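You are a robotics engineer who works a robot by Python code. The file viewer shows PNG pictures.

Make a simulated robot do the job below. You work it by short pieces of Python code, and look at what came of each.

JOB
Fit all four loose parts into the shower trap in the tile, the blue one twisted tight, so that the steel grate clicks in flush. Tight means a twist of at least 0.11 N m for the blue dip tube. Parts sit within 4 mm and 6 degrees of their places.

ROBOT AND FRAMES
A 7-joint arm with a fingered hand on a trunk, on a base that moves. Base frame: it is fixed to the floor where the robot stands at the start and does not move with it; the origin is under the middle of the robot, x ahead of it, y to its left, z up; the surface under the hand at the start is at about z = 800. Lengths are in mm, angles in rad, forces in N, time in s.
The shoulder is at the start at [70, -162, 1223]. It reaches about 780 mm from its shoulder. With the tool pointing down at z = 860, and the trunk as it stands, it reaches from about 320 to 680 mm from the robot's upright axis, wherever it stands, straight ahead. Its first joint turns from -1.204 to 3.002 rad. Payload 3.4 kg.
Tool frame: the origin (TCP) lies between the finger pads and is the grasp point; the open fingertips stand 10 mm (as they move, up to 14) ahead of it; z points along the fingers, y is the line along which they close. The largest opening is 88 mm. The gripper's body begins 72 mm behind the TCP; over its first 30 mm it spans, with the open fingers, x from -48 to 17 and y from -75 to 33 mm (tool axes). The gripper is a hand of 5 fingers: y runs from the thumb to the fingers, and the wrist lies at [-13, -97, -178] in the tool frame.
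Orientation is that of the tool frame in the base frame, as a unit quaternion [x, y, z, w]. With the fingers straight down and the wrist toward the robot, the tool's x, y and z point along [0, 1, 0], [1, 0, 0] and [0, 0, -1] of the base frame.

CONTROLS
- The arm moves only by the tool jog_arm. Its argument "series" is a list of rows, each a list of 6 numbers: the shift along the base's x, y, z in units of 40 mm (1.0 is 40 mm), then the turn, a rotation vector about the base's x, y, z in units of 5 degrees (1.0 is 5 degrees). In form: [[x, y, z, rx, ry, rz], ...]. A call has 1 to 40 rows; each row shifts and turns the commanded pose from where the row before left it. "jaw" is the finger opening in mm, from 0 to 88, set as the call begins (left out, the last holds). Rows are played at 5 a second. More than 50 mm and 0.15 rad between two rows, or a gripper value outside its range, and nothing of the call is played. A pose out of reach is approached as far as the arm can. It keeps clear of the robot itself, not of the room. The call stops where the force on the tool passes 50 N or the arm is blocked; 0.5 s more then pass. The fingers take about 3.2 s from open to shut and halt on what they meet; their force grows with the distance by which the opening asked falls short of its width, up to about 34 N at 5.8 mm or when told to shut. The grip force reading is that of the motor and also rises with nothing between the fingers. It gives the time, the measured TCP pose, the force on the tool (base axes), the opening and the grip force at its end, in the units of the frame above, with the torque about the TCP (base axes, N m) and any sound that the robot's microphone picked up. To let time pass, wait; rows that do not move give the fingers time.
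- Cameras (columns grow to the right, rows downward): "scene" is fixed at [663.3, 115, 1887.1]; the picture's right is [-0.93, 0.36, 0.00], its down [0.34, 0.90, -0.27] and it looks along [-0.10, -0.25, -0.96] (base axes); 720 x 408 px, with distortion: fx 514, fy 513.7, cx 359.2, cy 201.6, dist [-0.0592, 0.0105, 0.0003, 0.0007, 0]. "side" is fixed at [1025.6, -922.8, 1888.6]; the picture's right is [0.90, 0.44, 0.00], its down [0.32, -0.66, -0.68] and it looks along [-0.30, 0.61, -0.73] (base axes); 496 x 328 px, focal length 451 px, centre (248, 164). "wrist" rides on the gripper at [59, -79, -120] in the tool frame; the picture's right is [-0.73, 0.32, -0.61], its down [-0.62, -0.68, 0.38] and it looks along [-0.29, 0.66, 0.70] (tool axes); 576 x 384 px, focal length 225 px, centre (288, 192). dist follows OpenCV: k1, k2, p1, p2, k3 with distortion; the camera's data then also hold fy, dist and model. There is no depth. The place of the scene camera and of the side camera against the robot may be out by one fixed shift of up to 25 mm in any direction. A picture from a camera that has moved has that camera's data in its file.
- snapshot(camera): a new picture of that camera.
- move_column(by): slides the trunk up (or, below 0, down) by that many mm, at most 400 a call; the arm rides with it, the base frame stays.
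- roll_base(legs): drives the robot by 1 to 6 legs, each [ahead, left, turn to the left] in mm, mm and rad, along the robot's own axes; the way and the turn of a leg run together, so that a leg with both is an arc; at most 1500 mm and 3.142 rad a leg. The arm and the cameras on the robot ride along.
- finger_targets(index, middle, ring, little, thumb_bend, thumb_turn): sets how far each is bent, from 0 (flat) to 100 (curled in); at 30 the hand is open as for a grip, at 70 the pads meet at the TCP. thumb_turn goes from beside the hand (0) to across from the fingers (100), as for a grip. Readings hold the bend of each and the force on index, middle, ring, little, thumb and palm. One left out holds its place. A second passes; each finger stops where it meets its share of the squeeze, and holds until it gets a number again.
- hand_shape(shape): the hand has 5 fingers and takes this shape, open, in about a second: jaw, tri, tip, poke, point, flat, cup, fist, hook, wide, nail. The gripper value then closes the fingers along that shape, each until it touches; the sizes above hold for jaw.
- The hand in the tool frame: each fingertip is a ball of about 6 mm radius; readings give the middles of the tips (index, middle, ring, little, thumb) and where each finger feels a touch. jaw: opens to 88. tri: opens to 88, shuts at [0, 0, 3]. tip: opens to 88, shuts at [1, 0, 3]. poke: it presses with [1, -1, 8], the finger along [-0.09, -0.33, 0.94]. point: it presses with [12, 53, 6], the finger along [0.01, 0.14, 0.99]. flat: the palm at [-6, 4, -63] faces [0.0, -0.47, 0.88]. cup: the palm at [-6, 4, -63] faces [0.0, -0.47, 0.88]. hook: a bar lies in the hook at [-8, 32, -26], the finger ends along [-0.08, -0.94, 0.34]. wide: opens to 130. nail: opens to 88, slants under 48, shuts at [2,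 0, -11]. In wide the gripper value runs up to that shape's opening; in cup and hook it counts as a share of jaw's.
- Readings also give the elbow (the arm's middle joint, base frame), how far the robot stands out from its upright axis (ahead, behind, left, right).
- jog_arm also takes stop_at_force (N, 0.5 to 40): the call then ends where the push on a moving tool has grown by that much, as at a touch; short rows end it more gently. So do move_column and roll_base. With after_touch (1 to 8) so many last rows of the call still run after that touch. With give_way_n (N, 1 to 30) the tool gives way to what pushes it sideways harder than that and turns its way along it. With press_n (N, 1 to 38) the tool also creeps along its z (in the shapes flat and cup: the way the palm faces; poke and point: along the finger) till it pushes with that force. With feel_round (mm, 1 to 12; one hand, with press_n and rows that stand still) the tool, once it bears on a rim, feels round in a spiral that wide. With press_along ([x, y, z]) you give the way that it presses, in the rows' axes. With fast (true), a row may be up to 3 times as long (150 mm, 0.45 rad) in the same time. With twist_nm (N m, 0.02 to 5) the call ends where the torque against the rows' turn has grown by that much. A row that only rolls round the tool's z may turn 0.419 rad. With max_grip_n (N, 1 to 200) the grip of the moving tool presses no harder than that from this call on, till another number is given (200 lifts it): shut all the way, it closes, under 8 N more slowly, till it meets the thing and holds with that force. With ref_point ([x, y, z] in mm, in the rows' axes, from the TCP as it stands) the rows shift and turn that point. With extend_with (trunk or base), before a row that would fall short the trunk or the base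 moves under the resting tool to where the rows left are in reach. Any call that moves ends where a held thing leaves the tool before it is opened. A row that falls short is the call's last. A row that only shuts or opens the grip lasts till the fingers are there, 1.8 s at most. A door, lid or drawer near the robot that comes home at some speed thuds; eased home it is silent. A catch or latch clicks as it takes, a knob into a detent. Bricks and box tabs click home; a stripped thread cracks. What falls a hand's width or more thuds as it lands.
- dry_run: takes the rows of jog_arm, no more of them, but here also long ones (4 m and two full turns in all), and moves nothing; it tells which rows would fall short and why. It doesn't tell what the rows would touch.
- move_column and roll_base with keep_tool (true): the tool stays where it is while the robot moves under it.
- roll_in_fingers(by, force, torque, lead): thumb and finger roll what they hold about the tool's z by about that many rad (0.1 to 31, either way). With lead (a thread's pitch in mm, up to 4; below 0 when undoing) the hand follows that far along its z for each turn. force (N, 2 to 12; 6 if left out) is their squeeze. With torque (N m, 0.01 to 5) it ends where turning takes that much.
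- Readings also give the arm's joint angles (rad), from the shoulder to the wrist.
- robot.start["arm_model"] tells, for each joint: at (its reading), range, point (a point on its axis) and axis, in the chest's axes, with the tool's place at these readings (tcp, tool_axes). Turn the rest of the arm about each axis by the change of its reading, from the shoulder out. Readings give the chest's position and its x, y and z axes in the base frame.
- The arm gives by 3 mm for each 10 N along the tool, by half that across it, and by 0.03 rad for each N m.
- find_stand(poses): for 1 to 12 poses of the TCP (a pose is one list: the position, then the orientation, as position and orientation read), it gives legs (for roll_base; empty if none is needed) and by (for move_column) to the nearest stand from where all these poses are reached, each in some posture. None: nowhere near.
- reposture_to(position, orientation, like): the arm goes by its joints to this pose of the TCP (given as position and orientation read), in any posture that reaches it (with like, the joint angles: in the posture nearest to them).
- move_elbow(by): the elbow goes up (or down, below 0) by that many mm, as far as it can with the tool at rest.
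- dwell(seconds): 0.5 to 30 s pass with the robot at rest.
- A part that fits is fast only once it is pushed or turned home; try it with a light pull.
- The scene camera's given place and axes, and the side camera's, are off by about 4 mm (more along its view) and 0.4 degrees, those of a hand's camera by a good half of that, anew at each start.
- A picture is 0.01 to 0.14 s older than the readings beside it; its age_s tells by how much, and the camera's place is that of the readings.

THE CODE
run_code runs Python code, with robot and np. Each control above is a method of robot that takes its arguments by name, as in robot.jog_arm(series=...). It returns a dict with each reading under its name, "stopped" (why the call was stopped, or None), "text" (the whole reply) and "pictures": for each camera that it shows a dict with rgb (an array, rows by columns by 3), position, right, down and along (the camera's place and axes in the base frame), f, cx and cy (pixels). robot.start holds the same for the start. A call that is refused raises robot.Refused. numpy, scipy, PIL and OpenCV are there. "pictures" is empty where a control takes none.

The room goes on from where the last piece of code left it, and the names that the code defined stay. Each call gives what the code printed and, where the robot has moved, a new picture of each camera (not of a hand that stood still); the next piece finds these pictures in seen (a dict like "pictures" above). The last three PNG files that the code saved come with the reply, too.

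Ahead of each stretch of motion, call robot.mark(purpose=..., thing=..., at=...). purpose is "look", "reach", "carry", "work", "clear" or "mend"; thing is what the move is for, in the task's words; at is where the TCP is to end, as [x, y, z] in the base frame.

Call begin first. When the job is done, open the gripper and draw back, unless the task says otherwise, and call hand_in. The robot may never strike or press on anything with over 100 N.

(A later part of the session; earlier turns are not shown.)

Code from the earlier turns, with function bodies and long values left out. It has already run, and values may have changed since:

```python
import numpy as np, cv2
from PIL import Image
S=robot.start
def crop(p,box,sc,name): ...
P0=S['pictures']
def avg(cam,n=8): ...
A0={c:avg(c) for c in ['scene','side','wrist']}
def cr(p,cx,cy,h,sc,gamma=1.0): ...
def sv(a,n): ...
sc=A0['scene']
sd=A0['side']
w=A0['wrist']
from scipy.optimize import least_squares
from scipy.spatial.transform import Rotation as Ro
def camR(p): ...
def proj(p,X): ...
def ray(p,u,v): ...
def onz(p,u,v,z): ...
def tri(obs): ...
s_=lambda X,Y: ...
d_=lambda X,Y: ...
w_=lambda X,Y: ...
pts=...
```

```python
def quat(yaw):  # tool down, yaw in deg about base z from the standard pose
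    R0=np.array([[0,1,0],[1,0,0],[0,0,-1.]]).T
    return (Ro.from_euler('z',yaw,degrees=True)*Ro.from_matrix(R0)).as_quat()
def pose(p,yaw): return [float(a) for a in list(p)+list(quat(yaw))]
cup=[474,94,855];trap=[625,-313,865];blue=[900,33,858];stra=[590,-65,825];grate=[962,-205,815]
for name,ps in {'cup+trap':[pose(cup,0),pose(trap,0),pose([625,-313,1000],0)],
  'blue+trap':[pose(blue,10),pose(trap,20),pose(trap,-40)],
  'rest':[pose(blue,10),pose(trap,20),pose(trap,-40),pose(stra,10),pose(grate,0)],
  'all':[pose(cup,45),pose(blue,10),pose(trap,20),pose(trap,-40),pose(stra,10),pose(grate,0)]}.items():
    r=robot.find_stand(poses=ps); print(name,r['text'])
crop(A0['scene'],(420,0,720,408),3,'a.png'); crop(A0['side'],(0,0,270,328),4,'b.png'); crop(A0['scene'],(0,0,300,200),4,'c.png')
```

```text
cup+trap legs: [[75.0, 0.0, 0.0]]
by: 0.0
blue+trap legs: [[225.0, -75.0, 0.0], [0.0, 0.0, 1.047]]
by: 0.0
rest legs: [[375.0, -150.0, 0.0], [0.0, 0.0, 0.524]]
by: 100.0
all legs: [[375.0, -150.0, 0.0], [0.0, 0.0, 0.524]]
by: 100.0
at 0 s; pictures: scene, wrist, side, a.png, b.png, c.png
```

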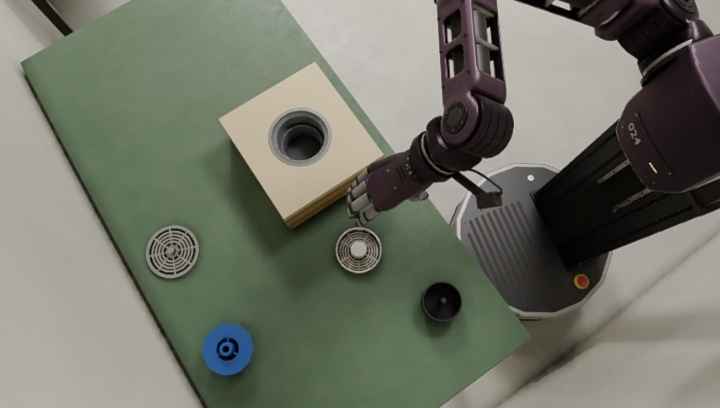

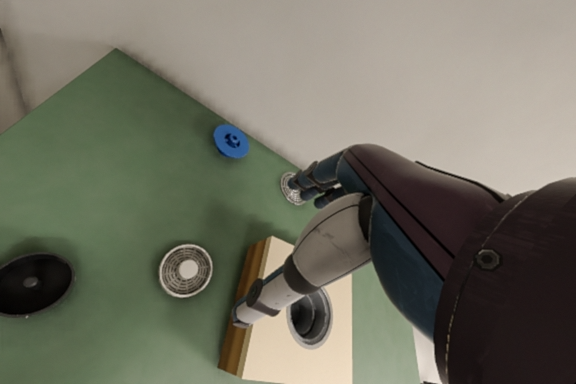

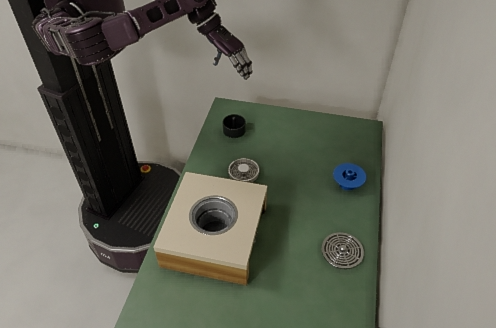

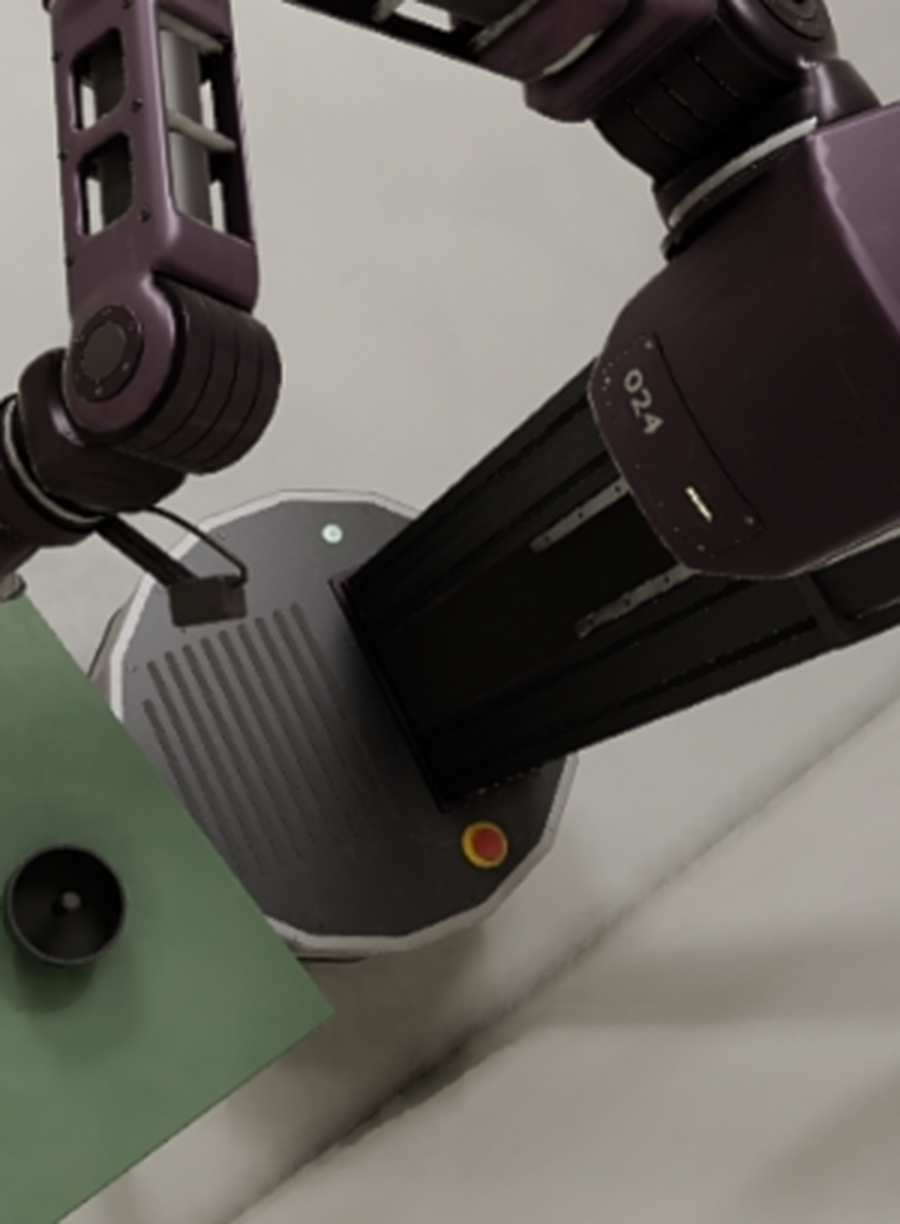

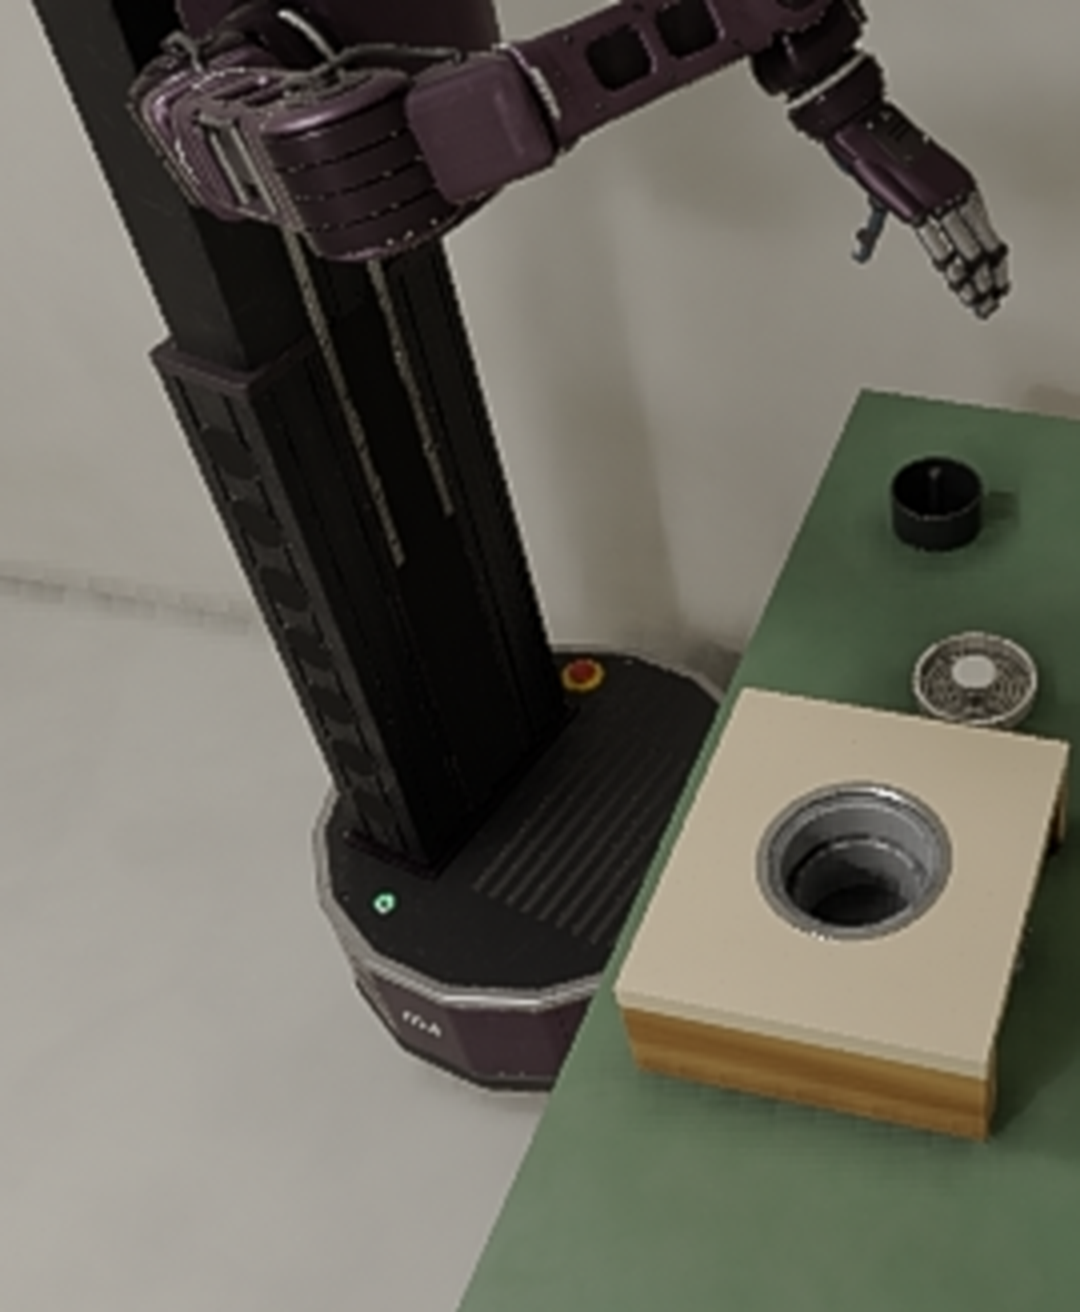

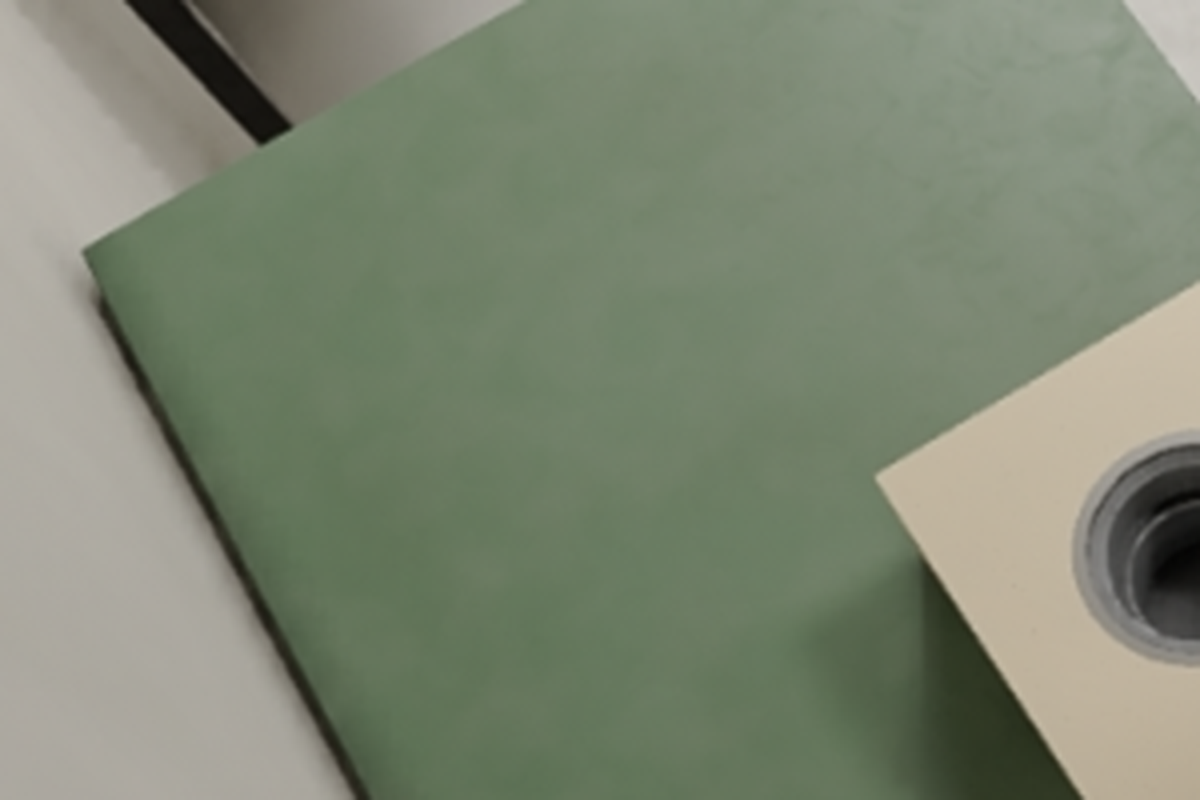

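```python
AM=S['arm_model']; q0=np.array(AM['at']); RG=np.array(AM['range']); PT=np.array(AM['point']); AX=np.array(AM['axis']); AX/=np.linalg.norm(AX,axis=1)[:,None]
TCP0=np.array(AM['tcp']); TR0=np.array(AM['tool_axes']).T
def rod(a,t):
    K=np.array([[0,-a[2],a[1]],[a[2],0,-a[0]],[-a[1],a[0],0]]); return np.eye(3)+np.sin(t)*K+(1-np.cos(t))*K@K
def fk(q,full=False):
    R=np.eye(3);t=np.zeros(3);ps=[];axs=[]
    for i in range(7):
        ps.append(R@PT[i]+t);axs.append(R@AX[i])
        Ri=rod(AX[i],q[i]-q0[i]); t=R@(PT[i]-Ri@PT[i])+t; R=R@Ri
    if full: return R@TCP0+t,R@TR0,np.array(ps),np.array(axs)
    return R@TCP0+t,R@TR0
def ik(p,Rt,qi,it=60):
    q=np.array(qi,float); mid=RG.mean(1); hw=(RG[:,1]-RG[:,0])/2
    for k in range(it):
        x,R,ps,axs=fk(q,True)
        e=np.r_[(p-x)/300,Ro.from_matrix(Rt@R.T).as_rotvec()]
        J=np.vstack([np.cross(axs,x-ps).T/300,axs.T])
        Jp=J.T@np.linalg.inv(J@J.T+1e-3*np.eye(6))
        g=-0.15*((q-mid)/hw)**7 if k<it-8 else np.zeros(7)
        dq=Jp@e+(np.eye(7)-np.linalg.pinv(J)@J)@g*3
        dq*=min(1,0.4/np.abs(dq).max())
        q=np.clip(q+dq,RG[:,0],RG[:,1])
    x,R,ps,axs=fk(q,True)
    err=np.linalg.norm(p-x)+300*np.linalg.norm(Ro.from_matrix(Rt@R.T).as_rotvec())
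    return q,err,np.minimum(q-RG[:,0],RG[:,1]-q).min(),ps
def ikw(p,yaw,base,qi=q0):  # base=(x,y,heading deg,chest z)
    Rb=Ro.from_euler('z',base[2],degrees=True).as_matrix(); c=np.array([base[0],base[1],base[3]])
    q,e,m,ps=ik(Rb.T@(np.array(p)-c),Rb.T@Ro.from_quat(quat(yaw)).as_matrix(),qi)
    return q,e,m,Rb@ps[3]+c
print('wall/floor',onz(sc,719,228,0),onz(sc,497,407,0))
print('near edge',onz(sc,530,337.5,810),onz(sc,281,0,810),onz(sd,114,327,810),'far',onz(sc,20.5,62,810),onz(sc,205,405,810))
print('col front',tri([(sc,420+332/3,581/3),(sd,437/4,872/4)]),tri([(sc,420+445/3,808/3),(sd,577/4,710/4)]))
T={'cup':cup,'trap':trap,'trapH':[625,-313,1000],'blue':blue,'stra':stra,'grate':grate}
import time;t0=time.time()
for base in [(0,0,0,1223),(120,-100,30,1223),(120,-100,55,1223),(120,-100,70,1223),(120,-100,55,1150)]:
    print(base)
    for k,p in T.items():
        o=[]
        for yaw in range(-75,121,15):
            q,e,m,el=ikw(p,yaw,base)
            if e<2:o.append('%d:%.2f'%(yaw,m))
        print('  ',k,' '.join(o))
print(time.time()-t0)
```

```text
wall/floor [-786.86  216.48    0.  ] [291.02 483.19   0.  ]
near edge [331.53 227.63 810.  ] [ 549.65 -720.63  810.  ] [ 531.98 -656.    810.  ] far [1198.68 -791.97  810.  ] [990.18 115.4  810.  ]
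col front (array([ -41.36, -132.  ,  264.8 ]), [array([ 0.1, -0.1]), array([0.1, 0. ])]) (array([-47.28, 139.24, 255.26]), [array([-0.2,  0.1]), array([-0.1, -0. ])])
(0, 0, 0, 1223)
   cup -45:0.04 -30:0.10 -15:0.16 0:0.23 15:0.32 30:0.29 45:0.41 60:0.51
   trap -75:0.20 -60:0.30 -45:0.43 -30:0.57 -15:0.69 0:0.40
   trapH -75:0.07 -60:0.15 -45:0.24 -30:0.35 -15:0.48 0:0.37
   blue 
   stra -75:0.03 -60:0.12 -45:0.20 -30:0.30 -15:0.42 0:0.37 15:0.45 30:0.58
   grate 
(120, -100, 30, 1223)
   cup -75:0.02 -60:0.04 -45:0.06 -30:0.08 -15:0.08 0:0.08 15:0.08 30:0.09 45:0.07 60:0.09 75:0.24 90:0.43 105:0.25
   trap -45:0.05 -30:0.16 -15:0.06 0:0.01 15:0.11 30:0.39
   trapH -45:0.24 -30:0.21 -15:0.22 0:0.25 15:0.32 30:0.41
   blue 
   stra -75:0.05 -60:0.05 -45:0.04 -30:0.03 -15:0.03 0:0.08 30:0.01 45:0.17 60:0.34 75:0.35
   grate 
(120, -100, 55, 1223)
   cup -75:0.07 -60:0.07 -45:0.06 -30:0.04 -15:0.00 75:0.11 90:0.26 105:0.30
   trap -75:0.40 -60:0.41 -45:0.16 -30:0.04 -15:0.11 0:0.10 15:0.16 30:0.29 45:0.33
   trapH -75:0.27 -60:0.25 -45:0.21 -30:0.16 -15:0.09 0:0.05 15:0.08
   blue 0:0.44 15:0.32
   stra 75:0.11 90:0.35
   grate 
(120, -100, 70, 1223)
   cup -75:0.03 -60:0.02 -45:0.01 105:0.17
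   trap -75:0.56 -60:0.27 -45:0.14 -30:0.05 30:0.10 45:0.02
   trapH -75:0.18 -60:0.13 -45:0.05
   blue -30:0.29 -15:0.60 0:0.69 15:0.43
   stra -15:0.03 45:0.03 60:0.04 75:0.11 90:0.25 105:0.21
   grate 
(120, -100, 55, 1150)
   cup -75:0.05 -60:0.06 -45:0.06 -30:0.03 -15:0.00 75:0.04 90:0.12 105:0.13
   trap -75:0.38 -60:0.31 -45:0.27 -30:0.25 -15:0.16 0:0.11 15:0.14
   trapH -75:0.11 -60:0.09 -45:0.06 -30:0.02
   blue -30:0.33 -15:0.43 0:0.57 15:0.51
   stra 0:0.00 45:0.10 60:0.27 75:0.36
   grate 
11.194488525390625
at 0 s; pictures: none, as the robot has not moved
```

```python
SH=PT[1]; WR=PT[5]; WT=TR0.T@(WR-TCP0)
def rodv(a,t):
    K=np.array([[0,-a[2],a[1]],[a[2],0,-a[0]],[-a[1],a[0],0]]); t=np.asarray(t)[:,None,None]; return np.eye(3)+np.sin(t)*K+(1-np.cos(t))*(K@K)
q4s=np.linspace(RG[3,0],RG[3,1],400); W4=np.array([rod(AX[3],a-q0[3])@(WR-PT[3])+PT[3]-SH for a in q4s]); D4=np.linalg.norm(W4,axis=1); im=D4.argmax()
print(D4.max(),q4s[im],D4[-1])
def ang(a,u,v):
    u=u-np.outer(u@a,a); v=v-np.outer(v@a,a); return np.arctan2(np.cross(u,v)@a,(u*v).sum(1))
def dec(R,a1,a2,a3):
    # R=rot(a1)rot(a2)rot(a3), same branch as the start
    A=a1@a3-(a1@a2)*(a2@a3); B=a1@np.cross(a2,a3); C=(R@a3)@a1-(a1@a2)*(a2@a3)
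    ph=np.arctan2(B,A); t2=ph-np.sign(ph)*np.arccos(np.clip(C/np.hypot(A,B),-1,1))
    R2=rodv(a2,t2); t1=ang(a1,R2@a3,R@a3)
    t3=-ang(a3,np.einsum('nji,j->ni',R2,a1),np.einsum('nji,j->ni',R,a1))
    return np.stack([t1,t2,t3],1)
SW=np.radians(np.arange(-180,180,4.))
def ikall(p,Rt):
    wv=p+Rt@WT-SH; d=np.linalg.norm(wv)
    if d>D4.max()-3 or d<D4[-1]: return None
    q4=np.interp(-d,-D4[im:],q4s[im:]); R4=rod(AX[3],q4-q0[3]); w4=R4@(WR-PT[3])+PT[3]-SH
    a=np.cross(w4,wv); Ra=rod(a/np.linalg.norm(a),np.arctan2(np.linalg.norm(a),w4@wv))
    Rs=rodv(wv/d,SW)@Ra
    Rw=np.transpose(Rs@R4,(0,2,1))@(Rt@TR0.T)
    Q=np.c_[dec(Rs,*AX[:3]),np.full(len(SW),q4-q0[3]),dec(Rw,*AX[4:])]+q0
    mid=RG.mean(1); Q=(Q-mid+np.pi)%(2*np.pi)-np.pi+mid
    return Q,np.minimum(Q-RG[:,0],RG[:,1]-Q).min(1),Rs@(PT[3]-SH)+SH,d
def best(p,yaw,base):
    Rb=rod([0,0,1],np.radians(base[2])); c=np.array([base[0],base[1],base[3]])
    r=ikall(Rb.T@(np.array(p)-c),rod([0,0,1],np.radians(yaw-base[2]))@np.array([[0,1,0],[1,0,0],[0,0,-1.]]))
    if r is None: return -1,None,None,None
    Q,m,E,d=r; m=np.where((E[:,1]>-150)&(E[:,0]<230),-1,m); i=m.argmax(); return m[i],Q[i],Rb@E[i]+c,d
print(best([545,-43,1175],0,(0,0,0,1223)))
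nn=np.array([0.9746,0.224]); tt=np.array([-0.224,0.9746]); print('edge',nn@[331.5,227.6])
res=[]
yaws=np.arange(-90,121,15)
for N in [95,300]:
  res=[]
  for s in range(-500,51,50):
    for h in range(0,106,15):
        b=N*nn+s*tt; row={}
        for k in ['blue','grate','stra','trap']:
            row[k]=max((sum(best(T[k],y,(b[0],b[1],h,z))[0]>0.15 for y in yaws),z) for z in (1100,1223,1330))
            if row[k][0]==0: break
        else: res.append((min(v[0] for v in row.values()),s,h,b.round(),row))
  res.sort(key=lambda r:-r[0]); print(N)
  for r in res[:10]: print(r)
```

```text
572.8900220476361 0.2026185714285714 234.84356553124093
(np.float64(0.3737149634931636), array([ 2.33,  0.4 , -2.19,  1.73, -1.55,  0.99, -1.85]), array([ 292.3 , -257.67, 1415.07]), np.float64(414.173276990451))
edge 374.0623
95
(np.int64(5), -350, 90, array([ 171., -320.]), {'blue': (np.int64(6), 1100), 'grate': (np.int64(5), 1100), 'stra': (np.int64(12), 1330), 'trap': (np.int64(12), 1330)})
(np.int64(5), -300, 75, array([ 160., -271.]), {'blue': (np.int64(6), 1100), 'grate': (np.int64(5), 1100), 'stra': (np.int64(12), 1330), 'trap': (np.int64(12), 1330)})
(np.int64(4), -400, 90, array([ 182., -369.]), {'blue': (np.int64(4), 1100), 'grate': (np.int64(5), 1100), 'stra': (np.int64(12), 1100), 'trap': (np.int64(11), 1330)})
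(np.int64(4), -350, 75, array([ 171., -320.]), {'blue': (np.int64(4), 1100), 'grate': (np.int64(6), 1100), 'stra': (np.int64(11), 1330), 'trap': (np.int64(11), 1330)})
(np.int64(4), -300, 60, array([ 160., -271.]), {'blue': (np.int64(4), 1100), 'grate': (np.int64(5), 1100), 'stra': (np.int64(10), 1330), 'trap': (np.int64(12), 1223)})
(np.int64(4), -300, 90, array([ 160., -271.]), {'blue': (np.int64(7), 1100), 'grate': (np.int64(4), 1100), 'stra': (np.int64(11), 1330), 'trap': (np.int64(11), 1330)})
(np.int64(4), -250, 60, array([ 149., -222.]), {'blue': (np.int64(5), 1100), 'grate': (np.int64(4), 1100), 'stra': (np.int64(10), 1330), 'trap': (np.int64(12), 1330)})
(np.int64(4), -250, 75, array([ 149., -222.]), {'blue': (np.int64(7), 1100), 'grate': (np.int64(4), 1100), 'stra': (np.int64(11), 1330), 'trap': (np.int64(13), 1223)})
(np.int64(3), -400, 105, array([ 182., -369.]), {'blue': (np.int64(4), 1100), 'grate': (np.int64(3), 1100), 'stra': (np.int64(12), 1330), 'trap': (np.int64(8), 1330)})
(np.int64(2), -350, 105, array([ 171., -320.]), {'blue': (np.int64(5), 1100), 'grate': (np.int64(2), 1100), 'stra': (np.int64(12), 1223), 'trap': (np.int64(7), 1330)})
300
(np.int64(11), -100, 45, array([315., -30.]), {'blue': (np.int64(14), 1223), 'grate': (np.int64(13), 1100), 'stra': (np.int64(11), 1330), 'trap': (np.int64(11), 1330)})
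(np.int64(11), -50, 30, array([304.,  18.]), {'blue': (np.int64(12), 1223), 'grate': (np.int64(12), 1100), 'stra': (np.int64(11), 1330), 'trap': (np.int64(12), 1223)})
(np.int64(11), -50, 45, array([304.,  18.]), {'blue': (np.int64(15), 1223), 'grate': (np.int64(12), 1100), 'stra': (np.int64(11), 1330), 'trap': (np.int64(12), 1330)})
(np.int64(11), 0, 30, array([292.,  67.]), {'blue': (np.int64(14), 1223), 'grate': (np.int64(11), 1100), 'stra': (np.int64(11), 1330), 'trap': (np.int64(13), 1223)})
(np.int64(11), 0, 45, array([292.,  67.]), {'blue': (np.int64(15), 1223), 'grate': (np.int64(11), 1100), 'stra': (np.int64(12), 1330), 'trap': (np.int64(12), 1330)})
(np.int64(10), -150, 30, array([326., -79.]), {'blue': (np.int64(12), 1223), 'grate': (np.int64(12), 1223), 'stra': (np.int64(10), 1330), 'trap': (np.int64(10), 1330)})
(np.int64(10), -100, 30, array([315., -30.]), {'blue': (np.int64(12), 1223), 'grate': (np.int64(13), 1100), 'stra': (np.int64(10), 1330), 'trap': (np.int64(10), 1330)})
(np.int64(10), -50, 15, array([304.,  18.]), {'blue': (np.int64(12), 1223), 'grate': (np.int64(11), 1100), 'stra': (np.int64(10), 1330), 'trap': (np.int64(11), 1223)})
(np.int64(10), 0, 15, array([292.,  67.]), {'blue': (np.int64(12), 1223), 'grate': (np.int64(10), 1100), 'stra': (np.int64(10), 1330), 'trap': (np.int64(12), 1223)})
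(np.int64(9), -100, 15, array([315., -30.]), {'blue': (np.int64(11), 1223), 'grate': (np.int64(12), 1100), 'stra': (np.int64(9), 1330), 'trap': (np.int64(9), 1330)})
at 0 s; pictures: none, as the robot has not moved
```

```python
T['blueH']=[850,-30,990];T['grateH']=[900,-220,900]
for s,h in [(-300,75),(-250,70)]:
  b=95*nn+s*tt
  for z in (1100,1150,1223,1300):
    print(b.round(),h,z)
    for k,p in T.items():
        o=[]
        for y in yaws:
            m,q,E,d=best(p,y,(b[0],b[1],h,z))
            if m>0.03:o.append('%d:%.2f(%d)'%(y,m,d))
        print('  ',k,' '.join(o))
```

```text
(270) 0:0.07(252) 45:0.04(243) 60:0.09(257) 75:0.17(276) 90:0.26(299) 105:0.30(323) 120:0.28(347)
   grate -30:0.48(555) -15:0.62(546) 0:0.61(544) 15:0.57(550) 30:0.46(562)
   blueH -60:0.14(548) -45:0.43(523) -30:0.61(501) -15:0.43(483) 0:0.27(472) 15:0.63(468) 30:0.64(472) 45:0.56(483) 60:0.47(500) 75:0.38(523) 90:0.19(547)
   grateH -75:0.36(543) -60:0.61(519) -45:0.59(498) -30:0.49(482) -15:0.48(473) 0:0.72(471) 15:0.70(478) 30:0.63(491) 45:0.52(511) 60:0.41(534) 75:0.23(559)
[ 160. -271.] 75 1150
   cup -30:0.04(398) -15:0.03(374) 0:0.03(350) 15:0.04(328) 30:0.05(311) 45:0.13(299) 60:0.23(295) 75:0.26(299) 90:0.31(311) 105:0.38(328) 120:0.12(350)
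   trap -90:0.27(301) -75:0.17(278) -60:0.09(257) 15:0.07(251) 30:0.15(271) 45:0.21(294) 60:0.24(318) 75:0.21(341) 90:0.24(362) 105:0.24(381) 120:0.27(395)
   trapH -90:0.19(283) -75:0.09(258) 30:0.06(250) 45:0.16(275) 60:0.15(300) 75:0.12(325) 90:0.11(347) 105:0.08(366) 120:0.05(381)
   blue -15:0.48(565) 0:0.54(553) 15:0.67(547) 30:0.63(549) 45:0.54(558)
   stra -90:0.22(398) -75:0.18(379) -60:0.15(357) -45:0.11(335) -30:0.11(312) -15:0.06(292) 0:0.04(275) 15:0.03(265) 30:0.06(262) 45:0.13(267) 60:0.18(280) 75:0.23(297) 90:0.16(319) 105:0.38(342) 120:0.36(364)
   grate -30:0.44(567) -15:0.62(558) 0:0.60(556) 15:0.56(561)
   blueH -60:0.24(544) -45:0.50(519) -30:0.57(497) -15:0.38(479) 0:0.30(467) 15:0.67(463) 30:0.61(467) 45:0.54(478) 60:0.47(496) 75:0.37(519) 90:0.25(543)
   grateH -75:0.39(547) -60:0.61(523) -45:0.53(503) -30:0.40(487) -15:0.57(478) 0:0.65(476) 15:0.60(483) 30:0.57(496) 45:0.54(515) 60:0.49(538) 75:0.23(564)
[ 160. -271.] 75 1223
   cup -90:0.05(493) -75:0.05(482) -60:0.04(466) -45:0.07(447) -30:0.05(426) -15:0.07(403) 0:0.06(381) 15:0.06(361) 30:0.08(345) 45:0.15(334) 60:0.07(331) 75:0.11(334) 90:0.30(345) 105:0.46(361) 120:0.26(381)
   trap -90:0.41(334) -75:0.27(313) -60:0.24(295) -45:0.18(281) -30:0.05(272) 0:0.07(277) 15:0.22(290) 30:0.25(307) 45:0.25(328) 60:0.28(349) 75:0.30(371) 90:0.31(390) 105:0.35(407) 120:0.36(421)
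   trapH -90:0.20(285) -75:0.10(260) 30:0.07(253) 45:0.17(277) 60:0.17(303) 75:0.17(327) 90:0.15(349) 105:0.18(368) 120:0.17(383)
   blue 15:0.45(567) 30:0.40(568)
   stra -90:0.24(431) -75:0.19(413) -60:0.14(393) -45:0.12(372) -30:0.10(352) 15:0.04(311) 60:0.20(324) 75:0.33(340) 90:0.31(358) 105:0.51(379) 120:0.53(399)
   grate 
   blueH -60:0.32(547) -45:0.55(522) -30:0.56(500) -15:0.30(482) 0:0.40(470) 15:0.64(466) 30:0.56(470) 45:0.49(481) 60:0.42(499) 75:0.56(521) 90:0.41(546)
   grateH -75:0.35(562) -60:0.57(538) -45:0.47(518) -30:0.29(503) -15:0.52(494) 0:0.57(492) 15:0.49(499) 30:0.41(512) 45:0.39(531) 60:0.49(553)
[ 160. -271.] 75 1300
   cup -90:0.10(528) -75:0.08(517) -60:0.11(502) -45:0.11(485) -30:0.10(465) -15:0.11(445) 0:0.11(425) 15:0.11(407) 30:0.14(393) 45:0.09(383) 90:0.21(393) 105:0.36(407) 120:0.42(425)
   trap -90:0.45(381) -75:0.39(363) -60:0.24(347) -45:0.23(335) 15:0.17(343) 30:0.29(358) 45:0.38(376) 60:0.36(395) 75:0.39(414) 90:0.45(431) 105:0.46(447) 120:0.48(459)
   trapH -90:0.29(307) -75:0.20(284) -60:0.11(263) -45:0.05(247) 0:0.04(244) 15:0.09(258) 30:0.17(277) 45:0.22(300) 60:0.22(323) 75:0.25(346) 90:0.26(367) 105:0.25(385) 120:0.27(399)
   blue 
   stra -90:0.28(475) -75:0.22(459) -60:0.17(441) -45:0.16(423) -30:0.12(405) -15:0.13(389) 0:0.12(377) 60:0.18(381) 75:0.37(394) 90:0.51(410) 105:0.86(428) 120:0.96(446)
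   grate 
   blueH -60:0.32(560) -45:0.56(536) -30:0.57(514) -15:0.32(497) 0:0.46(485) 15:0.64(481) 30:0.77(485) 45:0.45(496) 60:0.38(513) 75:0.77(535) 90:0.50(559)
   grateH -60:0.51(564) -45:0.60(545) -30:0.66(530) -15:0.77(522) 0:0.74(520) 15:0.98(526) 30:0.86(539) 45:0.64(557)
[ 149. -222.] 70 1100
   cup -30:0.03(355) 0:0.03(306) 15:0.04(284) 30:0.04(266) 45:0.08(255) 60:0.07(253) 75:0.10(260) 90:0.16(274) 105:0.24(294) 120:0.12(318)
   trap -90:0.24(295) -75:0.15(271) -60:0.06(250) 15:0.10(259) 30:0.19(281) 45:0.21(306) 60:0.19(331) 75:0.18(355) 90:0.16(376) 105:0.16(393) 120:0.15(407)
   trapH -90:0.26(300) -75:0.17(276) -60:0.08(256) 0:0.05(247) 15:0.12(264) 30:0.21(286) 45:0.17(310) 60:0.09(335) 75:0.06(358)
   blue -30:0.45(567) -15:0.45(549) 0:0.46(537) 15:0.58(533) 30:0.60(537) 45:0.50(548) 60:0.49(565)
   stra -90:0.21(366) -75:0.18(345) -60:0.12(321) -45:0.12(297) -30:0.10(274) -15:0.07(253) 60:0.08(256) 75:0.17(277) 90:0.27(300) 105:0.29(324) 120:0.27(348)
   grate -30:0.52(561) -15:0.65(553) 0:0.49(553) 15:0.55(560)
   blueH -60:0.23(539) -45:0.49(515) -30:0.56(494) -15:0.38(477) 0:0.35(467) 15:0.67(465) 30:0.60(471) 45:0.54(484) 60:0.46(503) 75:0.33(525) 90:0.14(550)
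   grateH -75:0.38(546) -60:0.61(523) -45:0.54(503) -30:0.44(488) -15:0.54(481) 0:0.69(481) 15:0.67(489) 30:0.63(504) 45:0.52(525) 60:0.38(549)
[ 149. -222.] 70 1150
   cup -60:0.03(412) -45:0.04(391) -15:0.04(344) 45:0.08(273) 60:0.14(271) 75:0.17(277) 90:0.22(290) 105:0.30(310) 120:0.12(332)
   trap -90:0.30(309) -75:0.21(286) -60:0.13(266) -45:0.07(252) -30:0.04(246) -15:0.05(247) 0:0.09(258) 15:0.16(274) 30:0.23(296) 45:0.24(319) 60:0.20(343) 75:0.20(366) 90:0.21(387) 105:0.21(404) 120:0.23(417)
   trapH -90:0.23(291) -75:0.13(266) -60:0.04(245) 15:0.08(254) 30:0.17(277) 45:0.17(302) 60:0.13(327) 75:0.09(351) 90:0.07(372) 105:0.06(390) 120:0.03(404)
   blue -15:0.49(557) 0:0.54(546) 15:0.67(541) 30:0.61(545) 45:0.52(556)
   stra -90:0.22(382) -75:0.17(362) -60:0.12(340) -45:0.12(317) -30:0.09(295) -15:0.03(276) 15:0.03(255) 30:0.04(256) 45:0.12(264) 60:0.18(279) 75:0.17(298) 90:0.23(320) 105:0.35(343) 120:0.33(365)
   grate -15:0.49(565) 0:0.36(564)
   blueH -60:0.33(535) -45:0.56(511) -30:0.53(489) -15:0.32(473) 0:0.42(463) 15:0.66(460) 30:0.60(466) 45:0.53(479) 60:0.45(498) 75:0.34(521) 90:0.22(547)
   grateH -75:0.40(551) -60:0.61(527) -45:0.49(507) -30:0.35(493) -15:0.60(486) 0:0.64(486) 15:0.58(494) 30:0.54(509) 45:0.47(529) 60:0.33(553)
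[ 149. -222.] 70 1223
   cup -90:0.09(467) -75:0.09(454) -60:0.06(438) -45:0.06(419) -30:0.07(398) -15:0.04(375) 0:0.05(354) 15:0.03(335) 30:0.05(320) 45:0.11(311) 75:0.10(315) 90:0.31(327) 105:0.43(344) 120:0.27(364)
   trap -90:0.42(341) -75:0.32(320) -60:0.28(303) -45:0.22(291) 0:0.18(296) 15:0.26(310) 30:0.27(329) 45:0.29(351) 60:0.30(373) 75:0.28(394) 90:0.29(413) 105:0.32(429) 120:0.33(441)
   trapH -90:0.23(293) -75:0.14(269) -60:0.05(248) 15:0.09(256) 30:0.18(279) 45:0.19(304) 60:0.19(329) 75:0.17(353) 90:0.13(374) 105:0.15(392) 120:0.16(405)
   blue 0:0.48(565) 15:0.56(561) 30:0.49(565)
   stra -90:0.22(416) -75:0.17(397) -60:0.14(377) -45:0.10(357) -30:0.06(338) 45:0.07(310) 60:0.25(323) 75:0.24(340) 90:0.38(359) 105:0.48(380) 120:0.48(400)
   grate 
   blueH -75:0.08(563) -60:0.40(538) -45:0.60(514) -30:0.47(492) -15:0.26(476) 0:0.55(466) 15:0.63(463) 30:0.56(469) 45:0.48(482) 60:0.40(501) 75:0.55(524) 90:0.37(549)
   grateH -75:0.36(565) -60:0.59(542) -45:0.43(523) -30:0.38(509) -15:0.54(502) 0:0.57(502) 15:0.48(510) 30:0.40(524) 45:0.53(544) 60:0.44(567)
[ 149. -222.] 70 1300
   cup -90:0.11(503) -75:0.12(492) -60:0.11(477) -45:0.10(459) -30:0.10(440) -15:0.08(420) 0:0.07(401) 15:0.08(384) 30:0.10(371) 90:0.20(377) 105:0.33(392) 120:0.44(410)
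   trap -90:0.48(387) -75:0.37(369) -60:0.21(354) -45:0.14(344) 0:0.09(348) 15:0.34(360) 30:0.32(377) 45:0.38(396) 60:0.39(415) 75:0.33(434) 90:0.32(452) 105:0.44(467) 120:0.29(478)
   trapH -90:0.32(314) -75:0.23(292) -60:0.15(273) -45:0.10(259) -30:0.07(252) -15:0.08(254) 0:0.12(264) 15:0.18(281) 30:0.25(301) 45:0.24(325) 60:0.22(348) 75:0.22(371) 90:0.23(391) 105:0.24(408) 120:0.24(421)
   blue 
   stra -90:0.25(461) -75:0.21(445) -60:0.17(427) -45:0.13(409) -30:0.12(392) -15:0.09(378) 0:0.11(368) 45:0.03(369) 60:0.28(380) 75:0.42(394) 90:0.72(411) 105:0.86(429) 120:0.96(447)
   grate 
   blueH -60:0.41(551) -45:0.61(527) -30:0.49(507) -15:0.32(491) 0:0.55(481) 15:0.64(479) 30:0.72(484) 45:0.44(497) 60:0.35(515) 75:0.72(538) 90:0.43(562)
   grateH -60:0.42(568) -45:0.57(549) -30:0.70(536) -15:0.81(529) 0:0.89(529) 15:0.40(537) 30:0.72(551)
at 0 s; pictures: none, as the robot has not moved
```

```python
from scipy.ndimage import map_coordinates, gaussian_filter
def circ(c,n=72,a0=0,a1=360):
    t=np.radians(np.linspace(a0,a1,n,endpoint=False)); return np.c_[c[0]+c[3]*np.cos(t),c[1]+c[3]*np.sin(t),np.full(n,c[2])]
def ov(p,cs,cx,cy,h,sc_,gamma=0.7,pts=None):
    im=cr(p,cx,cy,h,sc_,gamma).copy()
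    cols=[(255,0,0),(255,255,0),(0,255,255),(255,0,255),(0,255,0),(255,128,0)]
    for i,c in enumerate(cs):
        for u,v in proj(p,circ(c,48)): cv2.circle(im,(int(round((u-cx+h)*sc_)),int(round((v-cy+h)*sc_))),1,cols[i%6],-1)
    if pts is not None:
        for u,v in proj(p,pts): cv2.drawMarker(im,(int(round((u-cx+h)*sc_)),int(round((v-cy+h)*sc_))),(255,0,0),0,10,1)
    return im
def fitc(obs,c0,fix=None):
    # obs: list of (cam,[(u,v)..]); fix: dict index->value
    fix=fix or {}; fr=[i for i in range(4) if i not in fix]
    def full(x):
        c=np.zeros(4); c[fr]=x
        for i in fix:c[i]=fix[i]
        return c
    def f(x):
        c=full(x); return np.array([np.linalg.norm(onz(p,u,v,c[2])[:2]-c[:2])-c[3] for p,l in obs for u,v in l])
    r=least_squares(f,np.array(c0,float)[fr]); return full(r.x),r.fun.std().round(2)
a=lambda l:[(265+x/10,102+y/10) for x,y in l]; b=lambda l:[(186+x/12,187+y/12) for x,y in l]
C={}
C['outer']=fitc([(sc,a([(25,360),(360,47),(667,325),(330,642),(130,135),(560,550),(110,550),(580,130)])),(sd,b([(28,345),(340,92),(622,315),(300,573),(130,160),(520,505)]))],[627,-314,910,65])
x0,y0=C['outer'][0][:2]
C['recessTop']=fitc([(sc,a([(360,85),(60,350),(160,155),(550,155),(630,330)])),(sd,b([(330,122),(66,340),(590,320)]))],[627,-314,910,57],{0:x0,1:y0})
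C['boreTop']=fitc([(sc,a([(355,137),(113,360),(335,577),(588,350),(200,185),(500,525)])),(sd,b([(330,168),(104,350),(310,530),(545,340)]))],[627,-314,903,49],{0:x0,1:y0})
C['ledgeIn']=fitc([(sc,a([(370,236),(178,410),(240,285),(500,285),(558,390)])),(sd,b([(330,290),(150,400),(220,320),(450,318),(515,385)]))],[627,-314,870,43],{0:x0,1:y0})
C['darkTop']=fitc([(sc,a([(370,200),(240,245),(500,245),(570,330)])),(sd,b([(330,255),(125,380),(210,290),(450,285)]))],[627,-314,870,43],{0:x0,1:y0})
C['floor']=fitc([(sc,a([(390,325),(228,420),(290,358),(500,360),(555,425)])),(sd,b([(330,403),(200,480),(255,430),(400,405)]))],[627,-314,820,43],{0:x0,1:y0})
a=lambda l:[(406+(x-700)/10,267+y/10) for x,y in l]; b=lambda l:[(206+(x-672)/12,98+y/12) for x,y in l]
C['cupRim']=fitc([(sc,a([(1055,143),(858,335),(1060,543),(1252,345),(915,200),(1195,485)])),(sd,b([(1005,192),(870,285),(1005,378),(1140,285)]))],[476,93,855,39])
x1,y1,_,r1=C['cupRim'][0]
C['cupBot']=fitc([(sd,b([(1010,470),(930,455),(1090,450)]))],[476,93,810,39],{0:x1,1:y1,3:r1})
a=lambda l:[(193+x/10,314+(y-700)/10) for x,y in l]; b=lambda l:[(322+x/12,149+(y-672)/12) for x,y in l]
C['flange']=fitc([(sc,a([(355,785),(92,1060),(330,1310),(597,1030),(170,865),(520,1228)])),(sd,b([(310,830),(127,965),(345,1135),(528,995)]))],[902,31,855,48])
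C['hubTop']=fitc([(sc,a([(325,978),(258,1050),(322,1118),(390,1045)])),(sd,b([(325,905),(280,940),(326,975),(374,942)]))],[902,31,875,12])
a=lambda l:[(323+(x-700)/10,215+(y-700)/10) for x,y in l]; b=lambda l:[(216+(x-672)/12,142+(y-672)/12) for x,y in l]
C['strRim']=fitc([(sc,a([(1055,815),(822,1050),(1052,1282),(1285,1048)])),(sd,b([(1000,858),(813,1000),(1000,1140),(1187,995)]))],[593,-66,830,48])
C['strKnob']=fitc([(sc,a([(1053,957),(973,1037),(1053,1117),(1133,1037)])),(sd,b([(996,927),(931,977),(996,1027),(1062,977)]))],[593,-66,835,16])
C['grate']=fitc([(sc,[s_(*x) for x in [(180,699),(64,815),(158,913),(276,795)]]),(sd,[d_(*x) for x in [(1005,686),(908,765),(1030,867),(1122,790)]])],[964,-205,815,56])
for k in C:print(k,C[k])
cs=[C[k][0] for k in ['outer','recessTop','boreTop','ledgeIn','darkTop','floor']]
sv(np.hstack([ov(sc,cs,300,137,35,10),ov(sd,cs,214,215,35,10)]),'a.png')
sv(np.hstack([cr(sc,172,251,32,11),cr(sd,343,250,32,11)]),'b.png')
print(onz(w,30,245+330/9,868))
```

```text
outer (array([ 627.45, -314.27,  913.65,   65.76]), np.float64(1.09))
recessTop (array([ 627.45, -314.27,  912.1 ,   57.95]), np.float64(1.1))
boreTop (array([ 627.45, -314.27,  905.59,   49.41]), np.float64(1.27))
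ledgeIn (array([ 627.45, -314.27,  872.68,   41.02]), np.float64(1.86))
darkTop (array([ 627.45, -314.27,  877.54,   46.6 ]), np.float64(2.15))
floor (array([ 627.45, -314.27,  830.87,   38.28]), np.float64(0.85))
cupRim (array([478.03,  94.22, 856.35,  39.06]), np.float64(1.37))
cupBot (array([478.03,  94.22, 820.31,  39.06]), np.float64(1.04))
flange (array([904.01,  31.03, 859.12,  50.09]), np.float64(0.96))
hubTop (array([903.2 ,  30.93, 873.2 ,  12.41]), np.float64(0.95))
strRim (array([593.53, -65.85, 829.68,  49.31]), np.float64(1.37))
strKnob (array([593.1 , -66.44, 837.52,  17.15]), np.float64(1.45))
grate (array([ 964.94, -205.29,  819.25,   57.58]), np.float64(0.61))
[471.5   94.39 868.  ]
at 0 s; pictures: a.png, b.png
```

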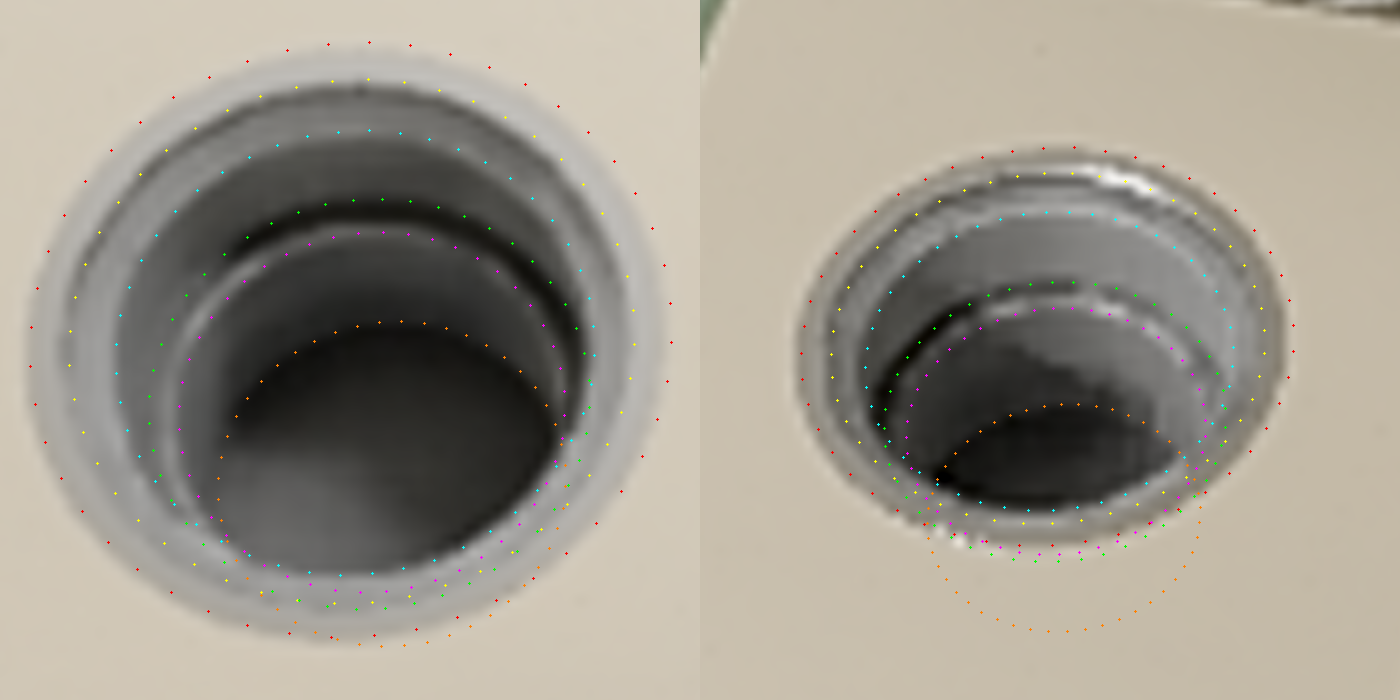

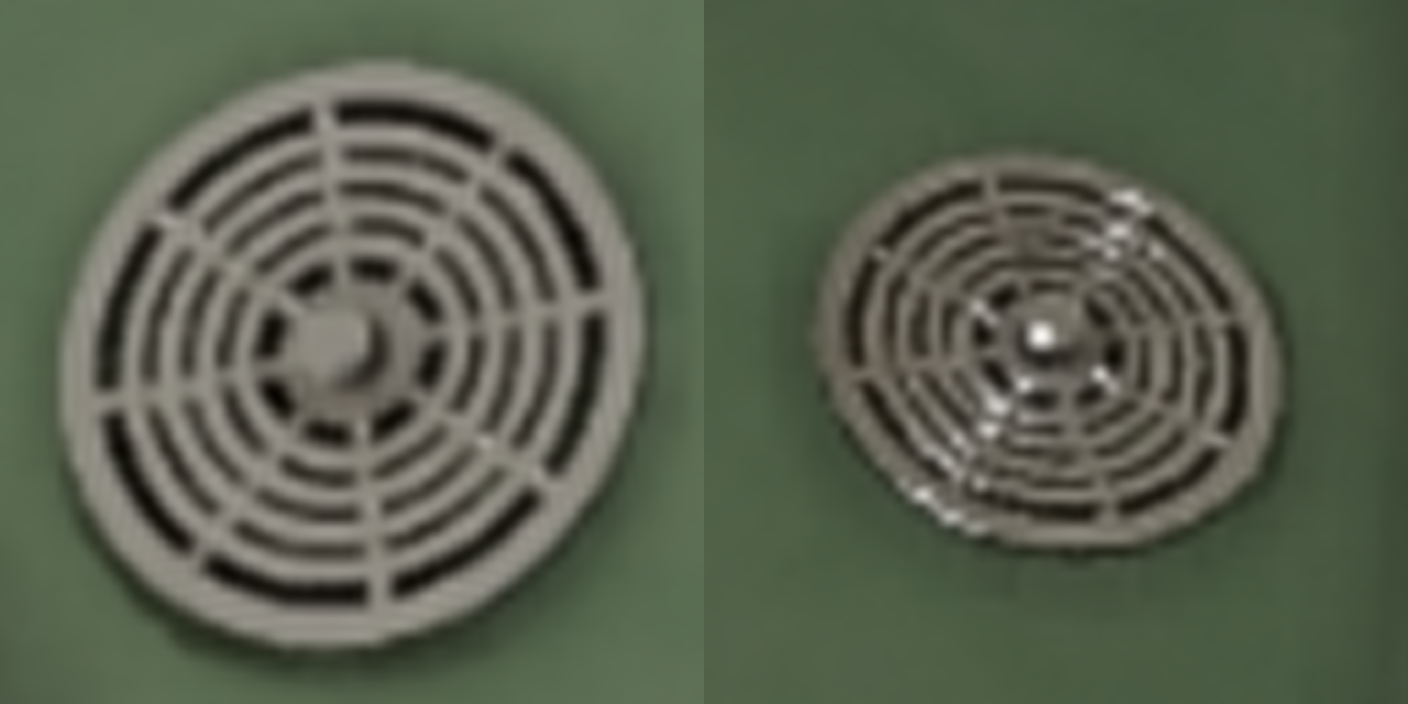

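```python
LOG=[]; cur=S
def show(r,keys=('t','stopped','position','wrist_force','moment','finger_gap','gripper_force','finger forces','fingertips','joint angles','chest position')):
    global cur; cur=r; LOG.append(r); print(r['text'])
def Rq(r): return Ro.from_quat(r['orientation'])
def Ryaw(y): return Ro.from_quat(quat(y))
def rows_path(pts,R0,R1,step=32,rstep=0.11,ease=True,rlo=0,rhi=1,n=None):
    pts=np.array(pts,float)
    if len(pts)>2:   # round the corners
        for _ in range(3):
            q=[pts[0]]
            for i in range(len(pts)-1):
                d=pts[i+1]-pts[i]; L=np.linalg.norm(d); f=min(.25,20/L)
                if i>0:q.append(pts[i]+f*d)
                if i<len(pts)-2:q.append(pts[i+1]-f*d)
            q.append(pts[-1]); pts=np.array(q)
    s=np.r_[0,np.cumsum(np.linalg.norm(np.diff(pts,axis=0),axis=1))]; rv=(R1*R0.inv()).as_rotvec()
    if n is None:
        n=int(max(1,np.ceil(max(s[-1]/step,np.linalg.norm(rv)/rstep/(rhi-rlo)))))
        if ease and n>1: n+=2
    wt=np.ones(n)
    if ease and n>3: wt[[0,-1]]=.3; wt[[1,-2]]=.7
    u=np.r_[0,np.cumsum(wt)]/wt.sum()
    P=np.stack([np.interp(u*s[-1],s,pts[:,k]) for k in range(3)],1); ur=np.clip((u-rlo)/(rhi-rlo),0,1)
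    return np.c_[np.diff(P,axis=0)/40,np.outer(np.diff(ur),rv)/np.radians(5)].tolist()
def plan(pts,R1=None,**k):
    R0=Rq(cur); return rows_path([cur['position']]+list(pts),R0,R0 if R1 is None else R1,**k)
rows=plan([[473,94,990],[473,94,925]],Ryaw(10),rhi=.8)
print(robot.dry_run(series=rows)['text'])
robot.mark(purpose='reach',thing='black cup',at=[473,94,860])
show(robot.hand_shape(shape='tri'))
show(robot.jog_arm(series=rows,jaw=34))
A1={c:avg(c,6) for c in ['scene','side','wrist']}; r1=cur
sv(cv2.resize(A1['wrist']['rgb'],None,fx=2.5,fy=2.5,interpolation=cv2.INTER_CUBIC),'a.png')
```

```text
every row is in reach
fingertips at the last pose, as now bent (base frame): [[518.0, 109.0, 924.0], [521.0, 95.0, 923.0], [524.0, 81.0, 926.0], [524.0, 68.0, 942.0], [421.0, 86.0, 924.0]]
t: 0.9
position: [547.7, -45.4, 1173.4]
orientation: [0.707, 0.707, 0.0, -0.001]
wrist_force: [-0.2, -0.9, 0.4]
moment: [0.02, 0.01, 0.0]
finger_gap: 86.3
gripper_force: 0.1
shape: tri
bend: [31.0, 30.0, 92.0, 92.0, 30.0, 97.0]
finger forces: [0.1, 0.1, 0.1, 0.0, 0.0, 0.1]
fingertips: [[6.2, 49.7, 1.9], [-7.2, 50.1, 2.6], [-21.0, -5.8, -42.4], [-30.8, -8.0, -47.4], [0.0, -50.4, 0.5]]
joint angles: [1.979, 0.52, -1.681, 1.737, -1.815, 1.384, -1.89]
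elbow: [329.3, -291.2, 1332.0]
trunk travel left (down, up): [-709.0, 231.0]
robot x, y, heading: [-1.3, 0.6, 0.004]
stands out: [610.0, 261.0, 261.0, 355.0]
chest position: [0.8, -1.6, 1223.3]
chest axes: [[1.0, 0.0, -0.001], [0.0, 1.0, 0.0013], [0.001, -0.0013, 1.0]]
t: 4.3
position: [471.2, 95.1, 927.4]
orientation: [0.642, 0.767, 0.001, 0.001]
wrist_force: [0.1, -0.6, 0.5]
moment: [0.01, -0.01, 0.01]
finger_gap: 32.6
gripper_force: 0.0
shape: tri
bend: [54.0, 55.0, 95.0, 96.0, 56.0, 100.0]
finger forces: [0.0, 0.0, 0.1, 0.0, 0.0, 0.0]
fingertips: [[7.9, 23.1, 3.7], [-7.5, 22.6, 3.2], [-20.7, -6.0, -45.9], [-30.0, -7.7, -52.0], [-0.1, -23.1, 2.0]]
joint angles: [1.642, 0.089, -2.072, 1.806, -2.337, 1.162, -1.279]
elbow: [382.8, -164.4, 1232.7]
joints allow a turn about the tool's z of: [1.222, -1.047]
trunk travel left (down, up): [-709.0, 231.0]
robot x, y, heading: [-1.3, 0.6, 0.004]
stands out: [526.0, 261.0, 261.0, 261.0]
chest position: [0.8, -0.5, 1221.6]
chest axes: [[1.0, 0.0, -0.001], [0.0, 1.0, 0.0006], [0.001, -0.0006, 1.0]]
at 4 s; pictures: scene, wrist, side, a.png
```

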